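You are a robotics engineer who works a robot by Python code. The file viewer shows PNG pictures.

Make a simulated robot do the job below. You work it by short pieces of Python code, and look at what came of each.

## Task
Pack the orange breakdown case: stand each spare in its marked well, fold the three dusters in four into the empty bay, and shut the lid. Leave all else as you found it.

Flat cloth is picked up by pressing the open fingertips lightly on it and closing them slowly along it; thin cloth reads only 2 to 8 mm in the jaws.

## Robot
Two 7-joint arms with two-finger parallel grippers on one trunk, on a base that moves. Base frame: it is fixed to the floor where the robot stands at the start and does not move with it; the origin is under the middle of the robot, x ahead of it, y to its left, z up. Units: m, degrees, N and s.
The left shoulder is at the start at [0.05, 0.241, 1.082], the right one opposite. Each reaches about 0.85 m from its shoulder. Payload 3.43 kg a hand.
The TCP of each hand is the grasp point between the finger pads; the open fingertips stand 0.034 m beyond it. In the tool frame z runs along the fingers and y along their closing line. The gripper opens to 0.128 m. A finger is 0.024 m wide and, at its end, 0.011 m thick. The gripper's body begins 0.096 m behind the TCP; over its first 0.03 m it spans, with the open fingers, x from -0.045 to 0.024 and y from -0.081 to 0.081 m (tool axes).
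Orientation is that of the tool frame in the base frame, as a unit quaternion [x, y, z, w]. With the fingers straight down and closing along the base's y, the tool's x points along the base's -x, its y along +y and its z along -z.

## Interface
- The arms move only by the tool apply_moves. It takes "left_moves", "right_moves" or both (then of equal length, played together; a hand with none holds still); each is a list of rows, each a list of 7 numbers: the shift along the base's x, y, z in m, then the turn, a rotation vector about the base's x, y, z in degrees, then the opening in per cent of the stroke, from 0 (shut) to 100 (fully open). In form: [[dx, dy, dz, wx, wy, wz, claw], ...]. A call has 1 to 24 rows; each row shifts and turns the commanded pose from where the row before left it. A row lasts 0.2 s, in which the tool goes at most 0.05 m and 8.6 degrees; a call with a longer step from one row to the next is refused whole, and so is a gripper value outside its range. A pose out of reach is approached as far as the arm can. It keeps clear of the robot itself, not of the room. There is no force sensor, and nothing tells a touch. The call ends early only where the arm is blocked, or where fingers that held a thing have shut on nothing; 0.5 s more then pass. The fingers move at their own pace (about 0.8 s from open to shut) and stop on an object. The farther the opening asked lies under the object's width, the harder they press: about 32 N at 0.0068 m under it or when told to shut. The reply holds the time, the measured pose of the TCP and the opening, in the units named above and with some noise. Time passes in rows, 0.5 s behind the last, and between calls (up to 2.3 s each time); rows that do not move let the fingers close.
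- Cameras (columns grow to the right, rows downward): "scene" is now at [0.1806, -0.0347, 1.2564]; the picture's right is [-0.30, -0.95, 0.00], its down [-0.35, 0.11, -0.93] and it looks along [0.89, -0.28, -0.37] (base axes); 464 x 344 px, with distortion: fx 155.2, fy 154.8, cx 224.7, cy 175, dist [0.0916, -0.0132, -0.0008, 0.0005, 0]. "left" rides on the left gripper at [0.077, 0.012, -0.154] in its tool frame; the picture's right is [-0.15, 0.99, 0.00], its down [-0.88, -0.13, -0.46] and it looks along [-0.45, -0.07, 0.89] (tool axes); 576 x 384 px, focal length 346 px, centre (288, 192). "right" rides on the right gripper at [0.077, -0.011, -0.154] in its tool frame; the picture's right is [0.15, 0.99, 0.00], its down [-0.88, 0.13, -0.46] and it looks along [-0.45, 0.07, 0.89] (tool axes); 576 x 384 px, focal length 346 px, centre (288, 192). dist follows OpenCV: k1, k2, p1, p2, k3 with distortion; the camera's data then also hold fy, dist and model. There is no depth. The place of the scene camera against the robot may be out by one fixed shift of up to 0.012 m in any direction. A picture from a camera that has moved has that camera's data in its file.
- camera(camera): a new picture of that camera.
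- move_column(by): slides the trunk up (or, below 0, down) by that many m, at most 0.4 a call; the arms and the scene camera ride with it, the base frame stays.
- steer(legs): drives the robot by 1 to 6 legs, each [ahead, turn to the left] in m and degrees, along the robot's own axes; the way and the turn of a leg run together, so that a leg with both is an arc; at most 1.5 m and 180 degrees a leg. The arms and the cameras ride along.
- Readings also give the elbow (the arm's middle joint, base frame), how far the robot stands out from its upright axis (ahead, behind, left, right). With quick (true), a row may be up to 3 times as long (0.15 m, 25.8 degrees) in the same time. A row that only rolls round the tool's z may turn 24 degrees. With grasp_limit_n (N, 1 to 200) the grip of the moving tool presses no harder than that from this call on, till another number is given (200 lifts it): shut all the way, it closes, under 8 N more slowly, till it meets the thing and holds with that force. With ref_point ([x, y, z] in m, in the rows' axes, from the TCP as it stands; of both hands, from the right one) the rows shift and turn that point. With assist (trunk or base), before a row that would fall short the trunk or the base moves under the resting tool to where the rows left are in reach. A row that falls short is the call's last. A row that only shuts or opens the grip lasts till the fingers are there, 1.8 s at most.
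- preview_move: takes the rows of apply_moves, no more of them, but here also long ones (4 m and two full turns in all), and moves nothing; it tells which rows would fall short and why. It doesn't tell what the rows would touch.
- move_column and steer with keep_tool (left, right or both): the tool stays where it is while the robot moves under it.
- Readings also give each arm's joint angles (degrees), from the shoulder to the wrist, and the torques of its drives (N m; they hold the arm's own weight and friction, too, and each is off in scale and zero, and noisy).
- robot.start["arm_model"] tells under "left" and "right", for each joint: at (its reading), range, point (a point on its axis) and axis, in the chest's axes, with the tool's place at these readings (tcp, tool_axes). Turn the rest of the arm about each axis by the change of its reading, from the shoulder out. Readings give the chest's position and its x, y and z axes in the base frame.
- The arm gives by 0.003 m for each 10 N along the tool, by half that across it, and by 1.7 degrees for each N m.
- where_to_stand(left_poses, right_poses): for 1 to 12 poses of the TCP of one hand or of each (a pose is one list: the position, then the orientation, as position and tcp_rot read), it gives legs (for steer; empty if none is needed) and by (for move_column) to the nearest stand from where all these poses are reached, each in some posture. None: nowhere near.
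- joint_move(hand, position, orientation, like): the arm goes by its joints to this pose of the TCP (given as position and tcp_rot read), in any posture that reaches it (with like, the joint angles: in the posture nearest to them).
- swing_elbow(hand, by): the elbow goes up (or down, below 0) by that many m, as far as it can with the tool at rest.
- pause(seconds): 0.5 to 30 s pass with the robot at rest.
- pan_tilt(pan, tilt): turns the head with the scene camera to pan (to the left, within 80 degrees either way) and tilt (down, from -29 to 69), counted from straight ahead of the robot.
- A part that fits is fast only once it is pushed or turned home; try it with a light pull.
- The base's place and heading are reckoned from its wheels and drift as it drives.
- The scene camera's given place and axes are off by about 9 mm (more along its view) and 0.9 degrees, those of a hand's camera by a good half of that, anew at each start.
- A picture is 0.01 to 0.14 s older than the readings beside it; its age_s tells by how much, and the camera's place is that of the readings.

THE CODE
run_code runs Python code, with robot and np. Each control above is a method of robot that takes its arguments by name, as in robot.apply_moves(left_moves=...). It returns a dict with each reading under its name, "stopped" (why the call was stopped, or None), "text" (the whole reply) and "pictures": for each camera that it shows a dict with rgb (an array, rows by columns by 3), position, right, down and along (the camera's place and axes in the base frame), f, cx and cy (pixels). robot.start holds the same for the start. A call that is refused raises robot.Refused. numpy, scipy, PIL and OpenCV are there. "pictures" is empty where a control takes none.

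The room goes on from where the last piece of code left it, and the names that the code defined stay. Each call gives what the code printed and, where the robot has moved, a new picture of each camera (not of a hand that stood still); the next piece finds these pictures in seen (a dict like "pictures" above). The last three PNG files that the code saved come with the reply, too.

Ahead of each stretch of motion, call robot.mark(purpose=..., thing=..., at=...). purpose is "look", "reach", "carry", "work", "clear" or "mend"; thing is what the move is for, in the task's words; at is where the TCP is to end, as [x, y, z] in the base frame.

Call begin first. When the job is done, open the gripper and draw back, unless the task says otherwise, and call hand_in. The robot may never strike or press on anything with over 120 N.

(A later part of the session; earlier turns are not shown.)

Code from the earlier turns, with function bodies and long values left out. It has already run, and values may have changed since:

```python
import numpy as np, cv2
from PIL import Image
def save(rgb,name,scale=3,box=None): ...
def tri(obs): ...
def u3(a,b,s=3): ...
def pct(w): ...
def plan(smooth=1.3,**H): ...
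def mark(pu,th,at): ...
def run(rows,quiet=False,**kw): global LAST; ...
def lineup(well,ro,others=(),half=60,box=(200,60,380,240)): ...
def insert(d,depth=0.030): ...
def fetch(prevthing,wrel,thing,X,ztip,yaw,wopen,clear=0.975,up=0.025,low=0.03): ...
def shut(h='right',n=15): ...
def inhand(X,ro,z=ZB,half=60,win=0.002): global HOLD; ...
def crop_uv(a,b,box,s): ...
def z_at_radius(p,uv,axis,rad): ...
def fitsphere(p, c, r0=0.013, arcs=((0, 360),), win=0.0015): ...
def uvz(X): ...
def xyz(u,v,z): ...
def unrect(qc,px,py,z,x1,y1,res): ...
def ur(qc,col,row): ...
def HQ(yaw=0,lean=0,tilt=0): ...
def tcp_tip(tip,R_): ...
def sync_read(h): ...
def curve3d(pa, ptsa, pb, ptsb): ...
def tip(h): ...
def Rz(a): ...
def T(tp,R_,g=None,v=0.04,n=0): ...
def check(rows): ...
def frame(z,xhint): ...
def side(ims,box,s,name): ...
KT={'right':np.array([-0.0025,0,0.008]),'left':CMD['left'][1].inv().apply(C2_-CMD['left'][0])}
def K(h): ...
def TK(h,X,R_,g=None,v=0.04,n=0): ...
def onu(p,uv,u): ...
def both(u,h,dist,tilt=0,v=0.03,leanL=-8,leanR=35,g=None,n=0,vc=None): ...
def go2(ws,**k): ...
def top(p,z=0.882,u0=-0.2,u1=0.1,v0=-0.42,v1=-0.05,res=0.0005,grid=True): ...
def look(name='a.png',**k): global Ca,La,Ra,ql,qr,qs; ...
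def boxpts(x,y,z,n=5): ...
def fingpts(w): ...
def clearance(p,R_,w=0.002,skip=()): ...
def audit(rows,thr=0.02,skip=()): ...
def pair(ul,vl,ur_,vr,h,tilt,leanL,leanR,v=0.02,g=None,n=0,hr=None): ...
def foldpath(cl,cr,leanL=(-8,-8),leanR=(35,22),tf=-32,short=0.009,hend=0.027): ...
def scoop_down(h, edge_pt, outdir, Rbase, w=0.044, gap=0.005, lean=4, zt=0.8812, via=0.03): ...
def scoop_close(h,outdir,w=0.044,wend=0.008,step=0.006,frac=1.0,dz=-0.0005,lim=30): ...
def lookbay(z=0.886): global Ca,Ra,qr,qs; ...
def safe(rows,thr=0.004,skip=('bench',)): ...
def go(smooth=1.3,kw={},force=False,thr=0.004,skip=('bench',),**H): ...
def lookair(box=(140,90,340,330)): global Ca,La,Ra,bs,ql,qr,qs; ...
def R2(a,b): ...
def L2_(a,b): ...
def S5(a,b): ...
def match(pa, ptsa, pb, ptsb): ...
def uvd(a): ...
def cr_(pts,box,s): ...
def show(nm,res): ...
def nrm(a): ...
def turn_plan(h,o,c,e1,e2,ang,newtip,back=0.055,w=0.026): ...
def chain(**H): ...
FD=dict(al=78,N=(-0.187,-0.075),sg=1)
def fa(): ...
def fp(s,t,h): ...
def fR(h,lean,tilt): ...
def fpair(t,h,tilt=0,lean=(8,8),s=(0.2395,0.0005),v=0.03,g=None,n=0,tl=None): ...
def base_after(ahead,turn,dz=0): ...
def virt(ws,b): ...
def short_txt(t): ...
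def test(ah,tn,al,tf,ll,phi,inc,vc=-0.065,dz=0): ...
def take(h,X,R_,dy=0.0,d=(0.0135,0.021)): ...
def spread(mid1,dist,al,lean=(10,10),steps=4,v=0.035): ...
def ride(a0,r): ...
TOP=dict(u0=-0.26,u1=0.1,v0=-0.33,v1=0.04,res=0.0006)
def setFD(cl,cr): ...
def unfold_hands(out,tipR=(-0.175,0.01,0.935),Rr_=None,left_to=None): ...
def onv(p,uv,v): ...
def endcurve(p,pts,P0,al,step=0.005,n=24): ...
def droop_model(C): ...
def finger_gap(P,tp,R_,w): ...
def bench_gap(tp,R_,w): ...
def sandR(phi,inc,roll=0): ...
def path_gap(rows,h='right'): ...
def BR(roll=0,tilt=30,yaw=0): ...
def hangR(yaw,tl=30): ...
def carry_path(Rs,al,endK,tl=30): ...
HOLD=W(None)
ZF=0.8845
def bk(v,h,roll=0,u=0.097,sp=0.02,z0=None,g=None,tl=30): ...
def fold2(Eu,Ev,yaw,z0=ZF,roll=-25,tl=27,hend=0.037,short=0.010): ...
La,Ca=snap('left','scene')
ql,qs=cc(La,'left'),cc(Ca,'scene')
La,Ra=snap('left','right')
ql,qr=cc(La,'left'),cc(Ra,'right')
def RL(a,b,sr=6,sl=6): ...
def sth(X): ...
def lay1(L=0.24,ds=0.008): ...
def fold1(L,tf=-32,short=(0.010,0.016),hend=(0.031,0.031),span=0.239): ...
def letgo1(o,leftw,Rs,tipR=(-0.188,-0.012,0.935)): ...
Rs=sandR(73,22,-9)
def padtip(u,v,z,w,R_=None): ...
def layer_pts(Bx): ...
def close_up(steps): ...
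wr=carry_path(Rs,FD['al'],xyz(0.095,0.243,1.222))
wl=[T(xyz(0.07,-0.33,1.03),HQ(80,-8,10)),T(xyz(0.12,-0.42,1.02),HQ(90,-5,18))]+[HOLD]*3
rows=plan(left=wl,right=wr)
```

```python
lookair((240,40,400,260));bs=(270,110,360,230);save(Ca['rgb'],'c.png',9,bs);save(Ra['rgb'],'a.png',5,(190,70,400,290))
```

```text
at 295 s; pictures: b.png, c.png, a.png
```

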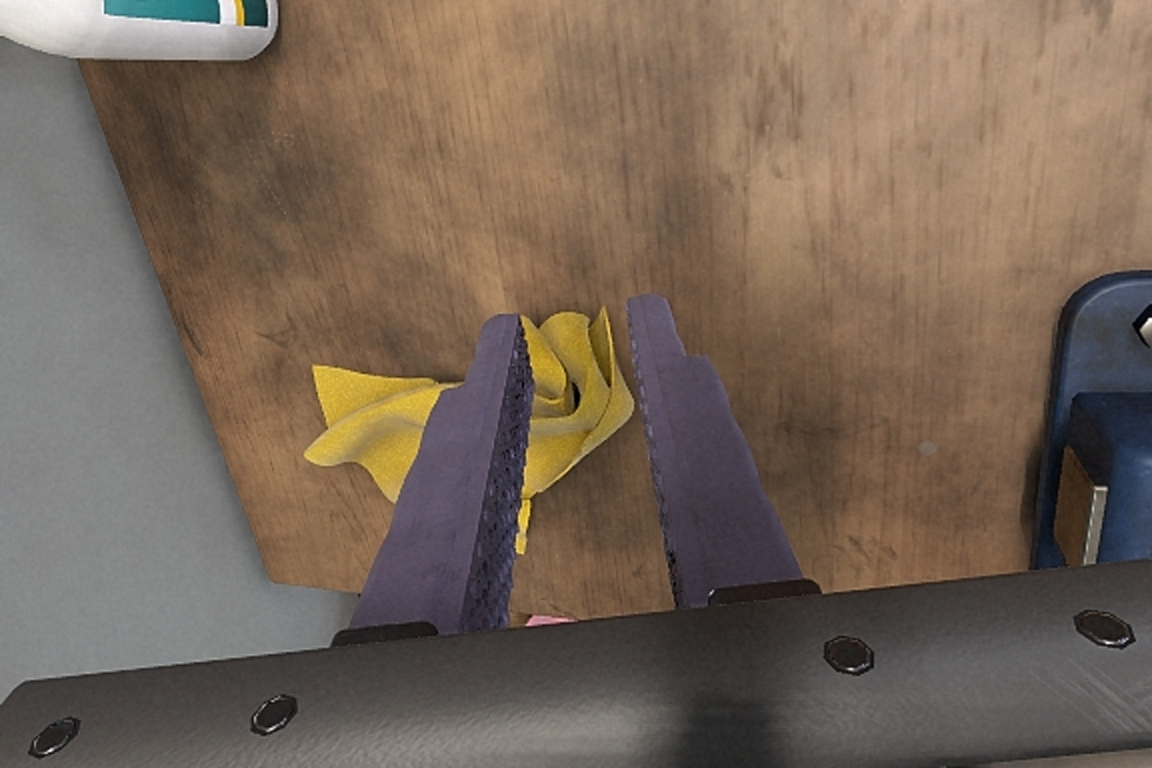

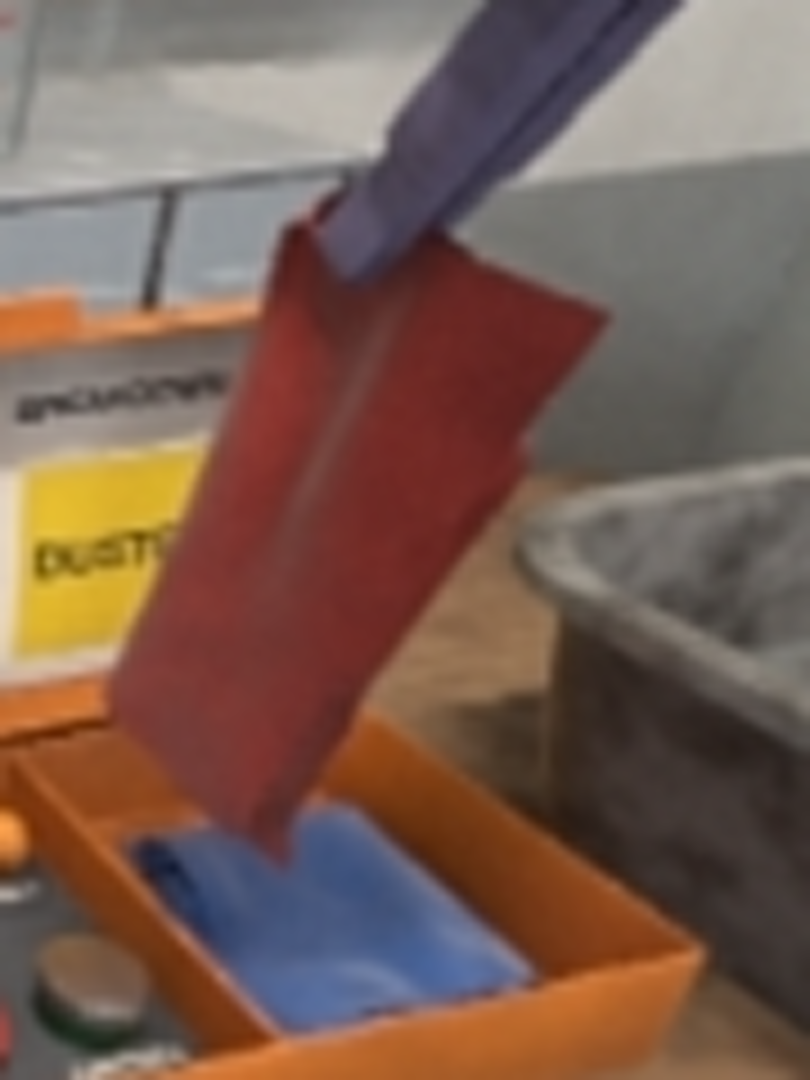

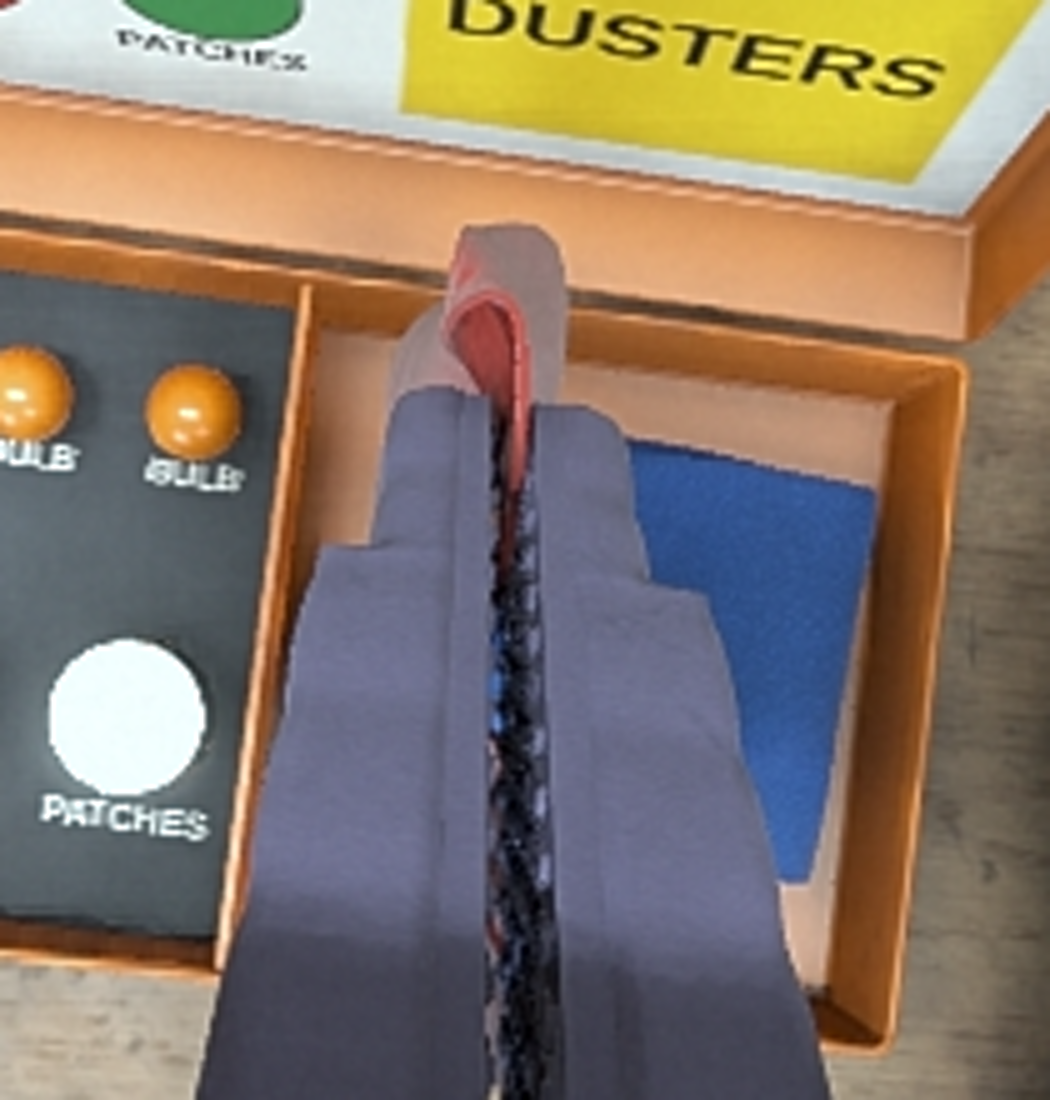

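```python
Lyel=ql
pts={'bot spine':(108,712),'bot open':(285,868),'top open':(610,318),'top spine':(285,232),'edge1':(520,445),'edge2':(365,695),'grip edge':(440,232)}
for v in (0.233,0.243,0.253):
    print(v,{k:tuple(float(a) for a in np.round(uvz(onv(qs,crop_uv(*q,bs,9),v))[[0,2]],3)) for k,q in pts.items()})
print(uvz(tip('right')),uvz(K('right')))
X,e=tri([(qs,*crop_uv(108,712,bs,9)),(qr,*crop_uv(500,228,(190,70,400,290),5))]);print(uvz(X),e)
X,e=tri([(qs,*crop_uv(300,222,bs,9)),(qr,*crop_uv(485,290,(190,70,400,290),5))]);print(uvz(X),e)
```

```text
0.233 {'bot spine': (0.166, 0.968), 'bot open': (0.052, 0.971), 'top open': (0.006, 1.208), 'top spine': (0.131, 1.2), 'edge1': (0.018, 1.165), 'edge2': (0.041, 1.059), 'grip edge': (0.068, 1.216)}
0.243 {'bot spine': (0.178, 0.958), 'bot open': (0.061, 0.961), 'top open': (0.014, 1.204), 'top spine': (0.142, 1.196), 'edge1': (0.026, 1.16), 'edge2': (0.05, 1.052), 'grip edge': (0.077, 1.213)}
0.253 {'bot spine': (0.19, 0.948), 'bot open': (0.07, 0.951), 'top open': (0.022, 1.201), 'top spine': (0.153, 1.192), 'edge1': (0.034, 1.155), 'edge2': (0.059, 1.044), 'grip edge': (0.087, 1.209)}
[0.1045 0.243  1.1975] [0.095 0.243 1.222]
[0.203  0.2563 0.942 ] [0.0055475687333459535, 0.005547568733345929]
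[0.131  0.2403 1.2025] [0.0013946007928902317, 0.001394600792890427]
at 295 s; pictures: none, as the robot has not moved
```

```python
bR=(190,70,400,290)
for a,b in (((872,490),(348,808)),((810,882),(537,975))):
    X,e=tri([(qr,*crop_uv(*a,bR,5)),(qs,*crop_uv(*b,bs,9))]);print(uvz(X),e)
def bk(u,v,h,z0,yaw=0,tl=30,sp=0.02,roll=0): return TK('right',xyz(u,v,z0+h),BR(roll,tl,yaw),None,sp)
z0=ZF+0.008;E=0.240
lay=[bk(0.083,E+0.006,0.275,z0,8,24,0.02),bk(0.085,E+0.012,0.250,z0,8,24,.012),bk(0.090,E+0.043,0.226,z0,7,24,.016),bk(0.108,E+0.134,0.126,z0,4,24,.02)]
rows=plan(right=lay);print(check(rows));audit(rows,0.04)
mark('work','red duster',lay[-1]['p'])
go(right=lay)
lookbay(0.894);save(Ca['rgb'],'c.png',8,(260,130,380,250))
```

```text
[0.1573 0.376  0.8882] [0.000552141463401047, 0.0005521414634012038]
[0.0399 0.3683 0.8905] [0.0014688366455894496, 0.0014688366455893524]
every row is in reach
right 16 {'tub': (0.0159, 15)}
right t 299.8 N 16 [ 0.7061 -0.2819  1.0227] err [ 2.  -0.  -1.5] w 0.0032 q [87.9, 39.0, -71.2, 42.0, -97.7, 77.4, -15.8] cz 1.1925
at 300 s; pictures: scene, right, a.png, b.png, c.png
```

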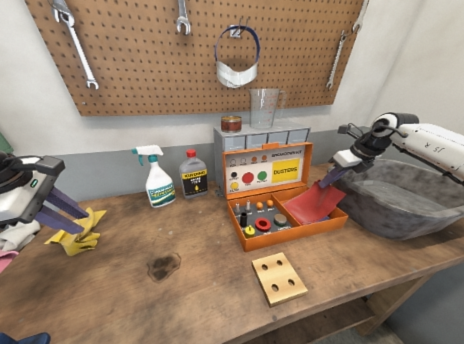

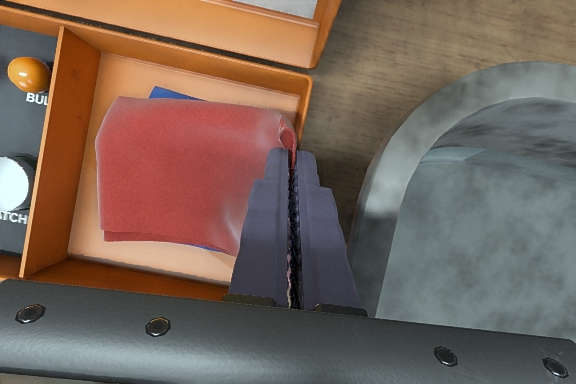

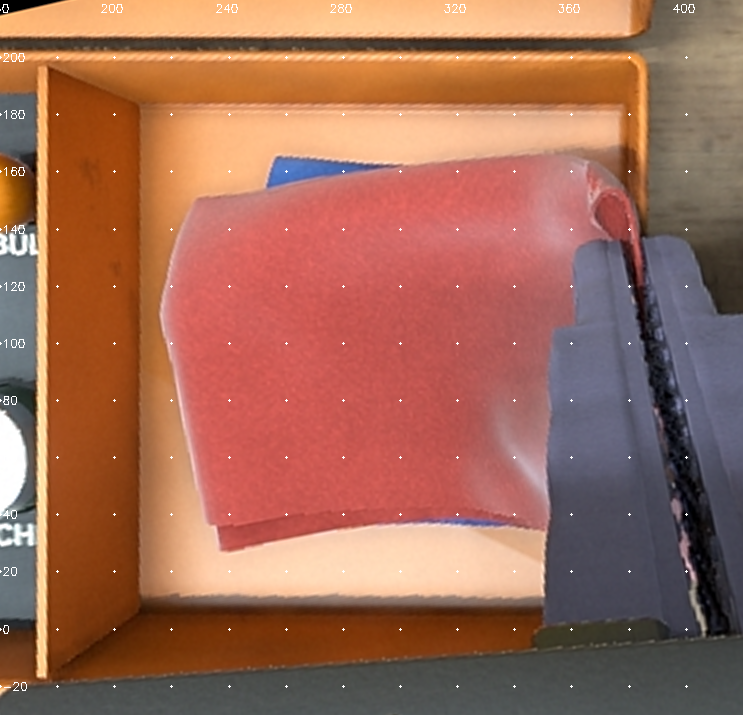

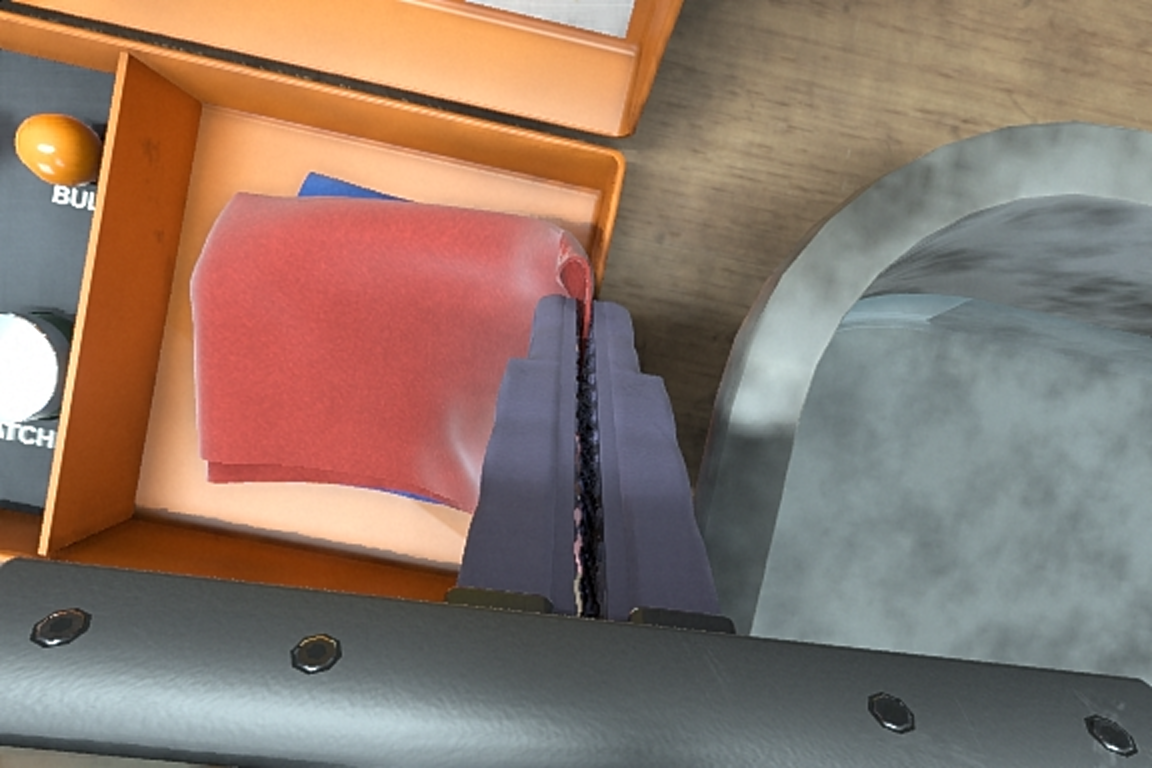

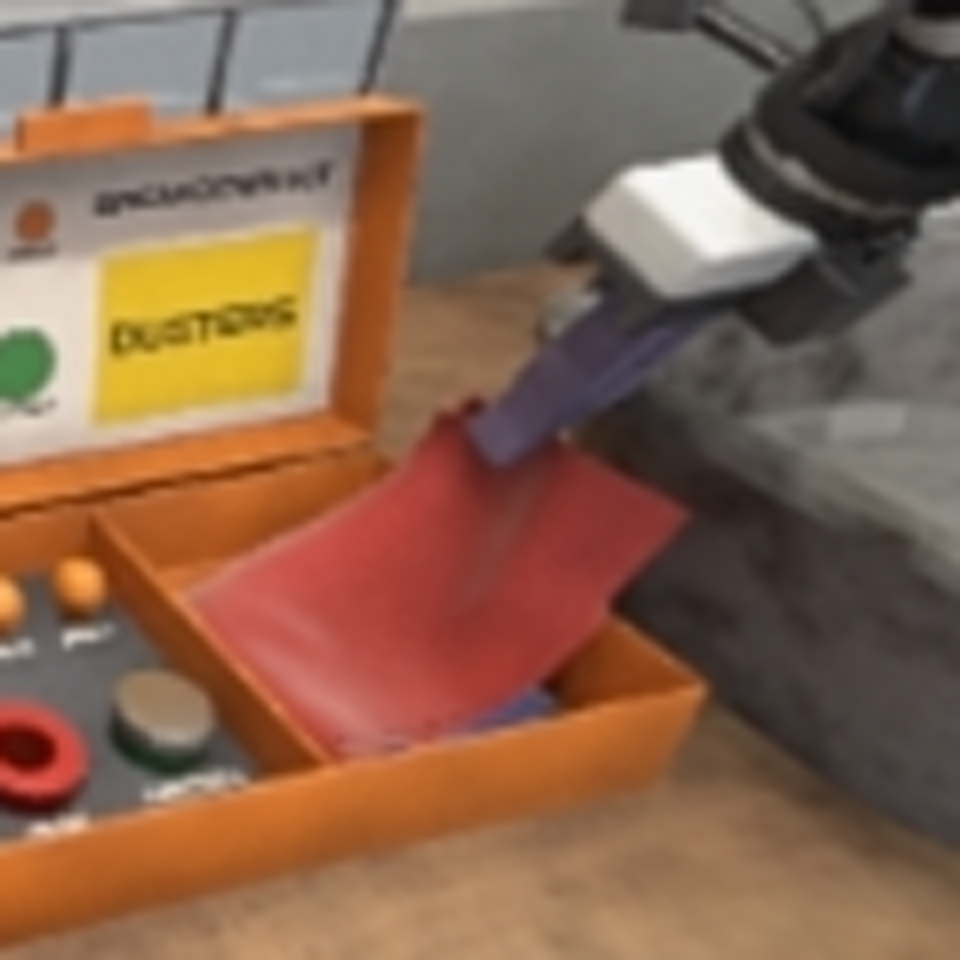

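```python
bS=(260,130,380,250)
cv=curve3d(qs,cr_([(185,597),(240,572),(290,545),(345,508),(400,465),(440,415)],bS,8),qr,np.array([u3(*q,2) for q in [(228,200),(235,195),(320,197),(400,200),(470,207),(520,215),(565,235),(578,262)]]))
arc=0;pv=None
for X,e in cv:
    arc+=0 if pv is None else np.linalg.norm(X-pv);pv=X;print(uvz(X),round(e*1000,1),round(arc,3))
print(uvz(K('right')),np.linalg.norm(K('right')-pv))
save(Ra['rgb'],'a.png',6,(70,70,230,260))
```

```text
[0.1521 0.2431 0.8943] 0.0 0
[0.1579 0.2798 0.8989] 0.0 0.037
[0.1608 0.3108 0.9087] 0.0 0.07
[0.1598 0.3391 0.9289] 0.0 0.105
[0.1536 0.3597 0.9575] 0.0 0.141
[0.1464 0.3665 0.9922] 0.0 0.177
[0.108  0.374  1.0185] 0.04718030019691645
at 300 s; pictures: a.png
```

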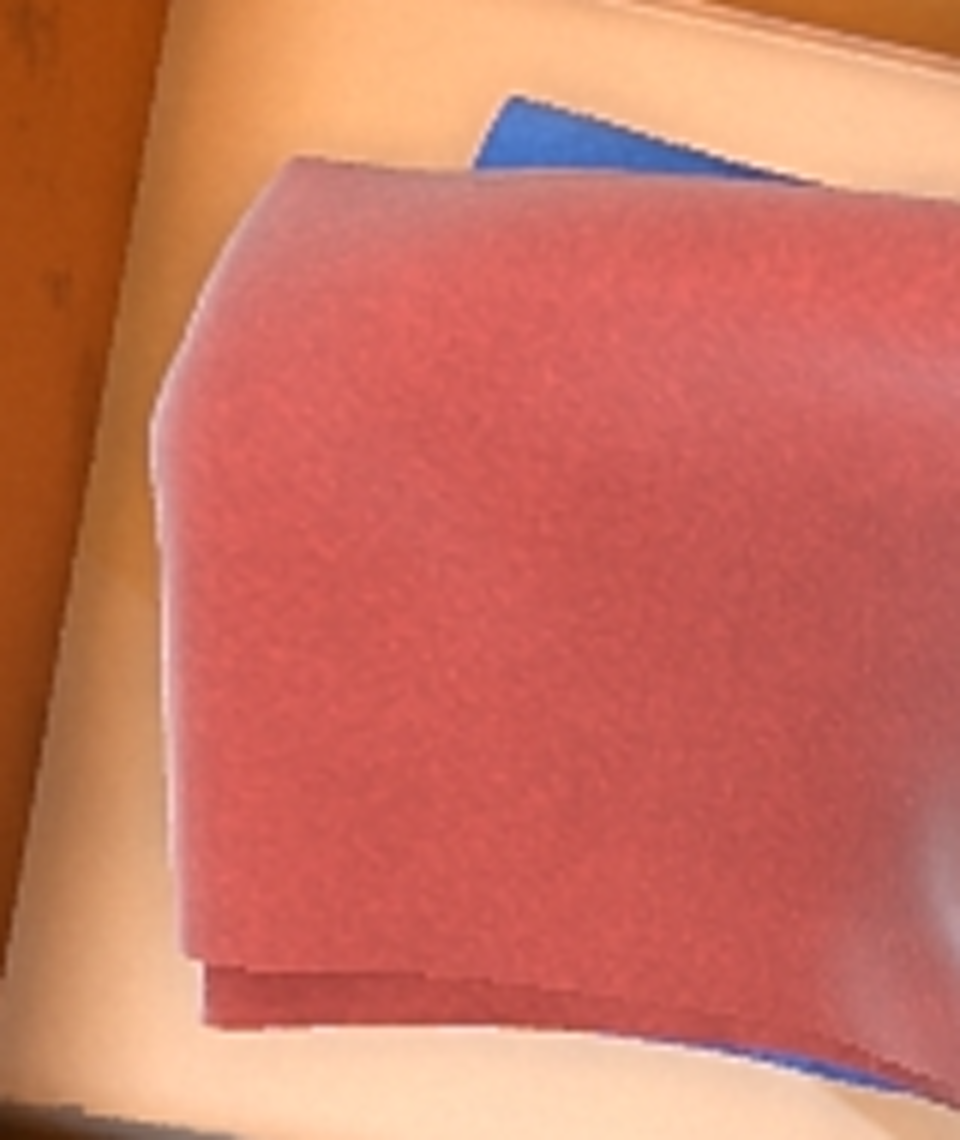

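```python
up=[bk(0.10,0.365,0.215,ZF,4,24,0.025),bk(0.095,0.32,0.275,ZF,4,24,0.02),bk(0.088,0.228,0.295,ZF,4,24,0.02)]
mark('mend','red duster',up[-1]['p'])
go(right=up)
```

```text
right t 303.0 N 14 [ 0.7    -0.1344  1.1843] err [ 1.6  0.2 -0.9] w 0.0032 q [102.6, 35.5, -70.2, 63.3, -97.5, 95.4, 10.5] cz 1.1925
at 303 s; pictures: scene, right
```

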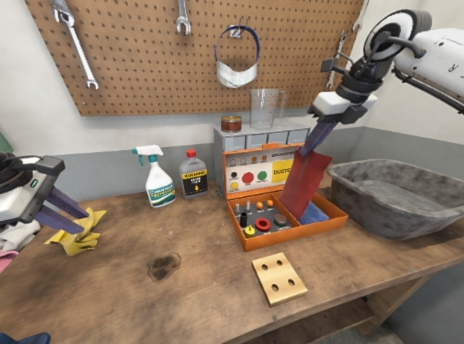

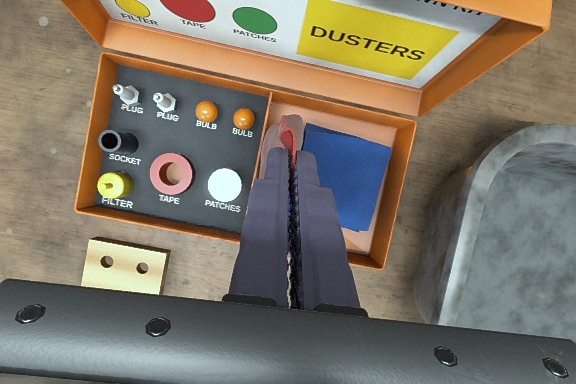

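```python
lookair((240,40,400,260));bs=(270,120,360,240);save(Ca['rgb'],'c.png',9,bs);save(Ra['rgb'],'a.png',5,(190,70,400,290));Image.fromarray(top(qr,0.892,-0.03,0.22,0.16,0.42,0.00035)).save('b.png')
```

```text
at 304 s; pictures: c.png, a.png, b.png
```

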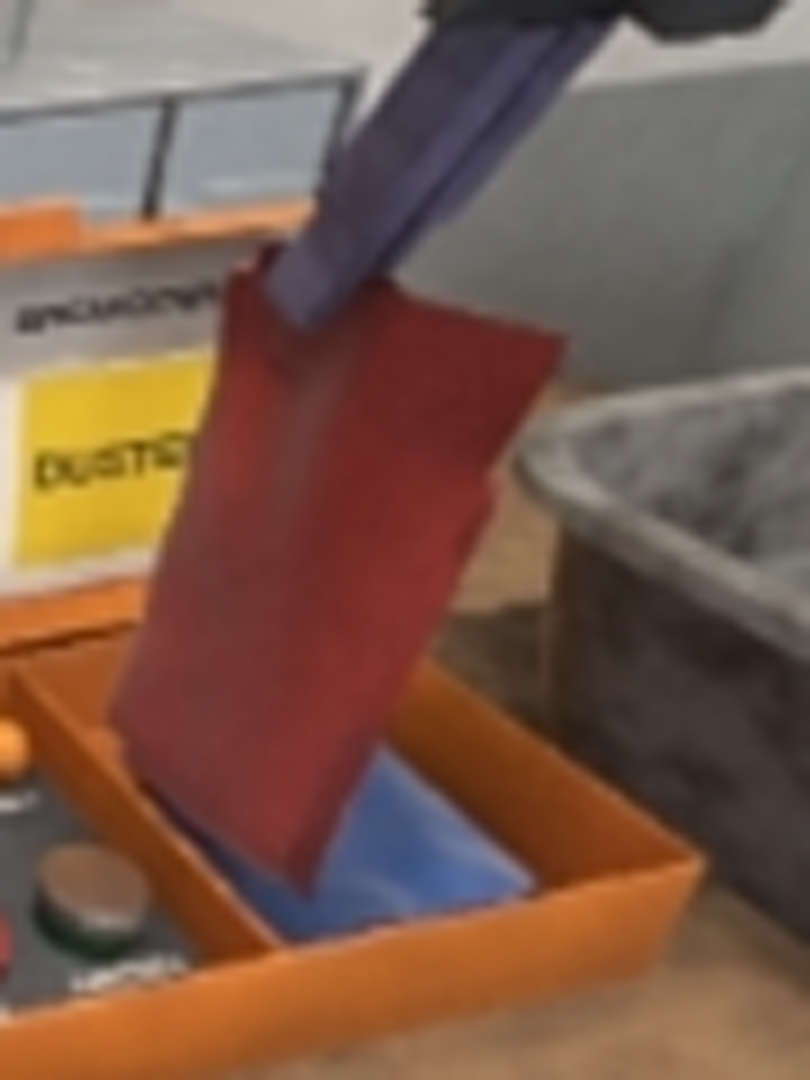

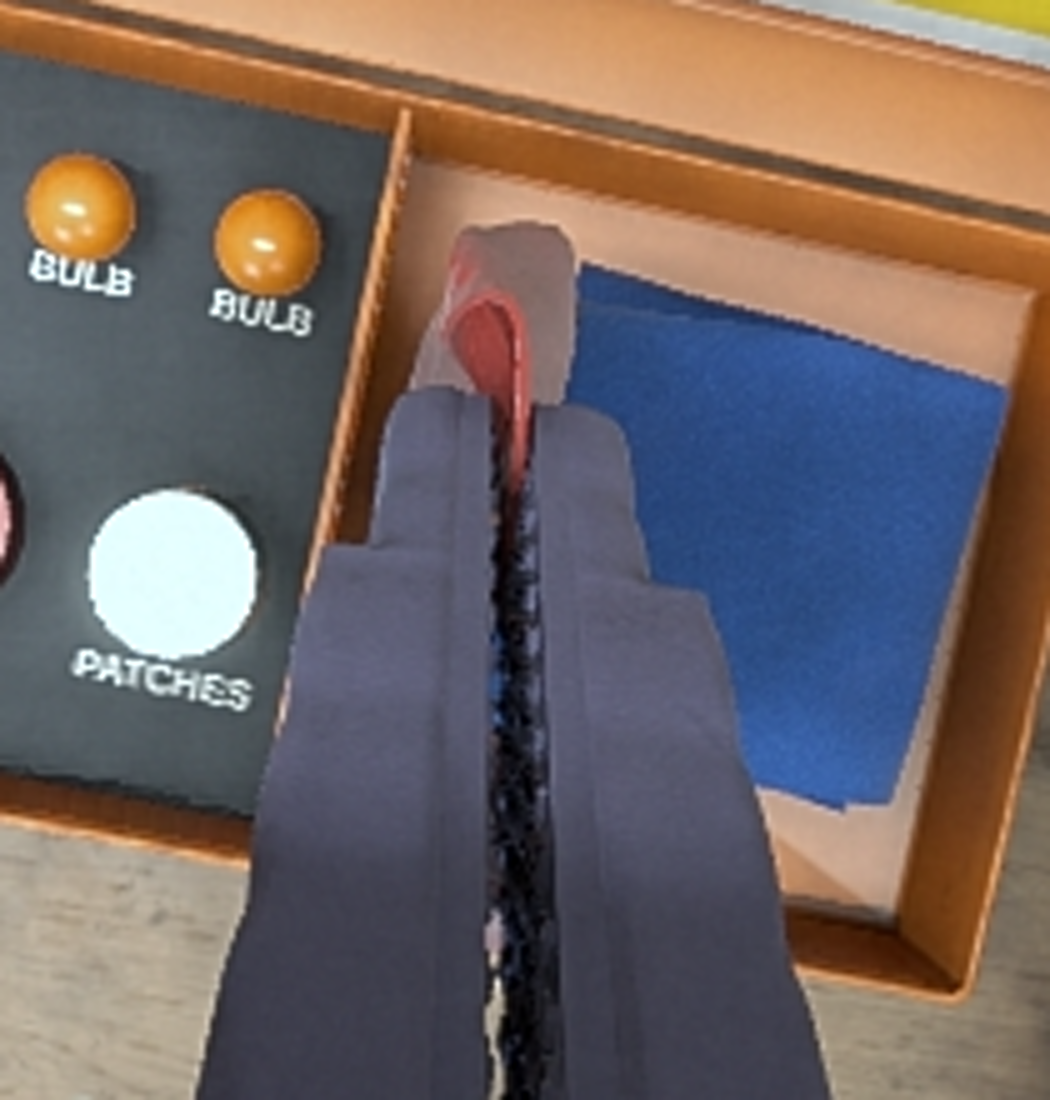

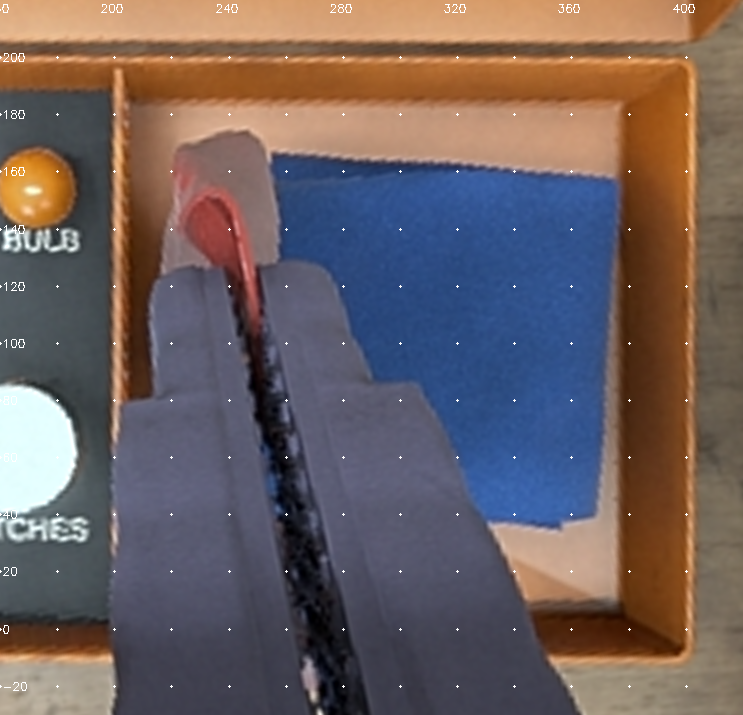

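```python
pts={'bot spine':(128,765),'bulge':(108,722),'bot open':(305,898),'top open':(568,338),'top spine':(235,272),'grip edge':(392,285)}
for v in (0.218,0.228,0.238,0.248):
    print(v,{k:tuple(float(a) for a in np.round(uvz(onv(qs,crop_uv(*q,bs,9),v))[[0,2]],3)) for k,q in pts.items()})
print(uvz(tip('right')),uvz(K('right')))
```

```text
0.218 {'bot spine': (0.117, 0.927), 'bulge': (0.135, 0.937), 'bot open': (0.015, 0.947), 'top open': (-0.006, 1.182), 'top spine': (0.122, 1.157), 'grip edge': (0.055, 1.176)}
0.228 {'bot spine': (0.128, 0.915), 'bulge': (0.147, 0.926), 'bot open': (0.024, 0.936), 'top open': (0.002, 1.178), 'top spine': (0.133, 1.151), 'grip edge': (0.064, 1.171)}
0.238 {'bot spine': (0.14, 0.904), 'bulge': (0.158, 0.915), 'bot open': (0.032, 0.925), 'top open': (0.01, 1.173), 'top spine': (0.145, 1.146), 'grip edge': (0.074, 1.166)}
0.248 {'bot spine': (0.151, 0.892), 'bulge': (0.17, 0.903), 'bot open': (0.041, 0.914), 'top open': (0.018, 1.168), 'top spine': (0.156, 1.141), 'grip edge': (0.083, 1.162)}
[0.0949 0.2275 1.1541] [0.088  0.228  1.1795]
at 304 s; pictures: none, as the robot has not moved
```

```python
lay=[bk(0.085,0.222,0.272,ZF,2,28,0.012),bk(0.087,0.262,0.252,ZF,2,28,.024),bk(0.094,0.302,0.225,ZF,2,28,.024),bk(0.112,0.374,0.134,ZF,1,28,.022)]
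rows=plan(1.0,right=lay);print(check(rows));audit(rows,0.04)
mark('work','red duster',lay[-1]['p'])
go(right=lay,smooth=1.0)
lookbay(0.894);save(Ca['rgb'],'c.png',8,(260,130,380,250))
```

```text
every row is in reach
right 13 {'tub': (0.0158, 12)}
right t 308.7 N 13 [ 0.709  -0.2823  1.0223] err [ 1.3 -0.4 -1.4] w 0.0032 q [85.5, 43.0, -70.1, 49.9, -99.1, 73.0, -9.2] cz 1.1925
at 309 s; pictures: scene, right, a.png, b.png, c.png
```

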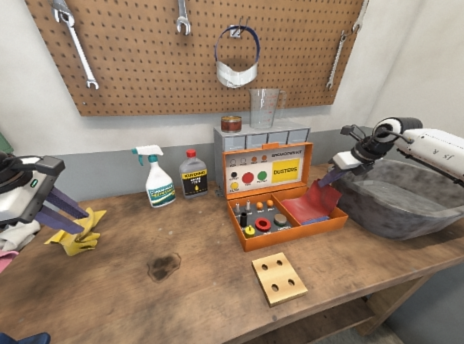

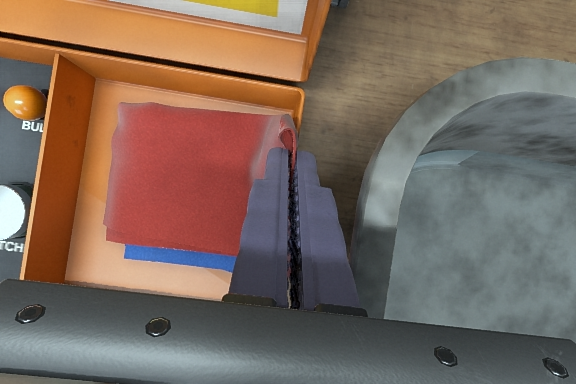

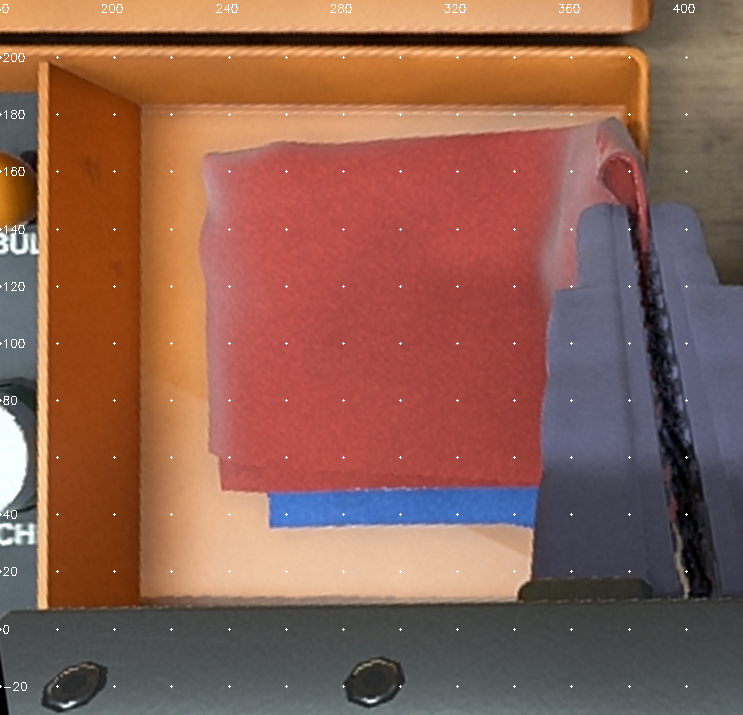

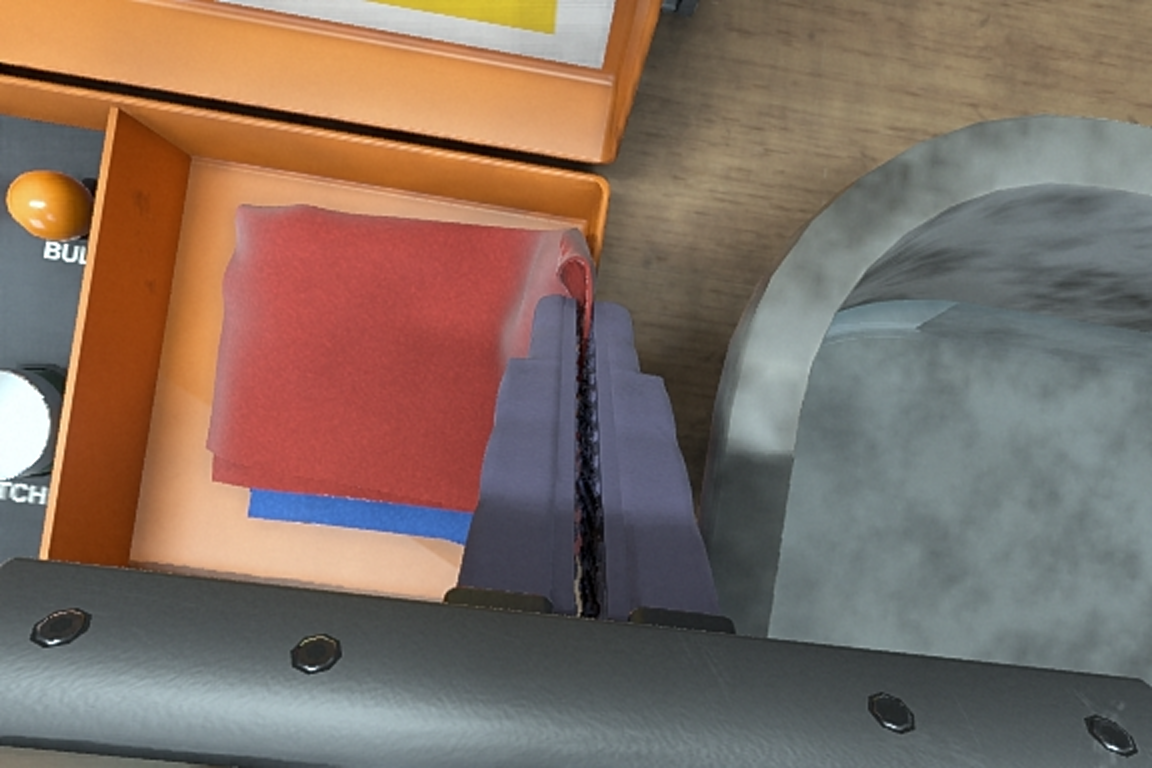

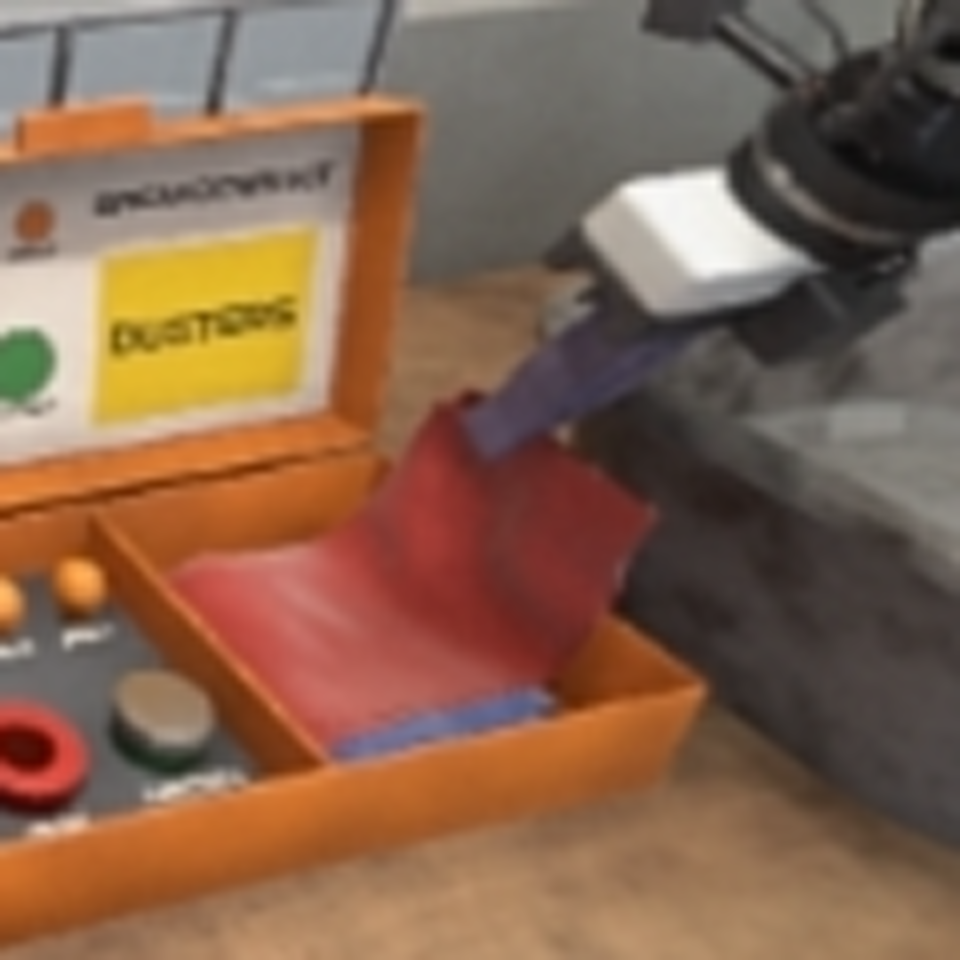

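```python
def arclen(cv):
    arc=0;pv=None
    for X,e in cv:
        arc+=0 if pv is None else np.linalg.norm(X-pv);pv=X;print(uvz(X),round(e*1000,1),round(arc,3))
arclen(curve3d(qs,cr_([(170,578),(205,556),(260,550),(320,540),(360,510),(395,465),(438,405)],bS,8),qr,np.array([u3(*q,2) for q in [(230,206),(240,205),(300,205),(400,218),(500,226),(560,230),(578,232),(585,262)]])))
print(uvz(K('right')))
save(Ra['rgb'],'a.png',6,(70,80,230,270))
```

```text
[0.1676 0.2442 0.8949] 0.1 0
[0.1676 0.2638 0.9059] 0.1 0.022
[0.17   0.3012 0.9001] 0.1 0.06
[0.1747 0.3445 0.8946] 0.0 0.104
[0.1721 0.3632 0.9138] 0.1 0.131
[0.1645 0.3688 0.9486] 0.0 0.167
[0.1543 0.3723 0.9926] 0.0 0.213
[0.112  0.374  1.0185]
at 309 s; pictures: a.png
```

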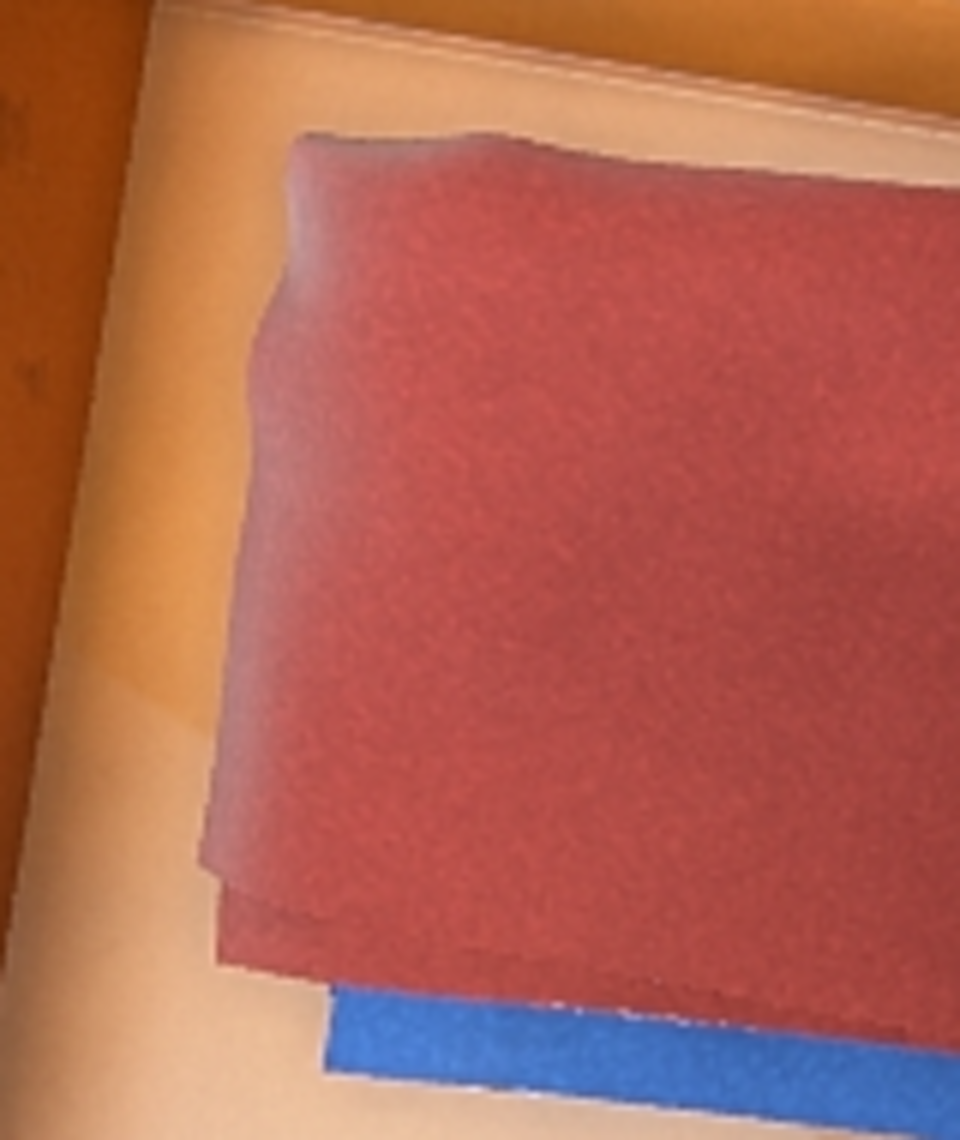

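```python
for roll,tl,short in ((-28,28,0.007),(-24,28,0.007),(-22,28,0.008),(-20,26,0.008)):
    ws,out=fold2(0.127,0.233,1,z0=ZF+0.012,roll=roll,tl=tl,hend=0.041,short=short)
    rows=plan(right=ws);print(roll,tl,check(rows),{k:round(v,4) for k,v in clearance(ws[-1]['p'],ws[-1]['R'],0.014).items() if v<0.03},{k:round(v,4) for k,v in clearance(out[-1]['p'],out[-1]['R'],0.014).items() if v<0.03})
```

```text
-28 28 every row is in reach {'bench': np.float64(0.0217), 'div': 0.001, 'spares2': 0.0161} {'div': 0.0068, 'spares2': 0.0191}
-24 28 every row is in reach {'bench': np.float64(0.0219), 'div': 0.0012, 'spares2': 0.0179} {'div': 0.0062, 'spares2': 0.0189}
-22 28 every row is in reach {'bench': np.float64(0.0221), 'div': 0.0026, 'spares2': 0.0193} {'div': 0.0064, 'spares2': 0.0196}
-20 26 every row is in reach {'bench': np.float64(0.0225), 'div': 0.0039, 'spares2': 0.02} {'div': 0.0058, 'spares2': 0.0199}
at 309 s; pictures: scene
```

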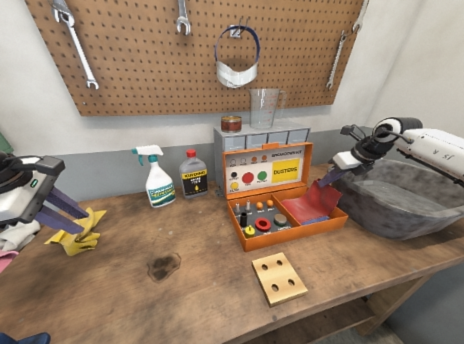

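```python
ws,out=fold2(0.127,0.233,1,z0=ZF+0.012,roll=-25,tl=28,hend=0.041,short=0.010)
print({k:round(v,4) for k,v in clearance(ws[-1]['p'],ws[-1]['R'],0.013).items() if v<0.03})
mark('work','red duster',ws[-1]['p'])
go(right=ws)
lookbay(0.90);save(Ca['rgb'],'c.png',8,(250,130,370,250))
```

```text
{'bench': np.float64(0.0221), 'div': 0.0046, 'spares2': 0.0205}
right t 311.5 N 11 [ 0.7376 -0.1507  0.9416] err [ 1.8  0.1 -0.6] w 0.0032 q [81.8, 34.3, -88.0, 76.6, -131.1, 73.1, 29.0] cz 1.1912
at 312 s; pictures: scene, right, a.png, b.png, c.png
```

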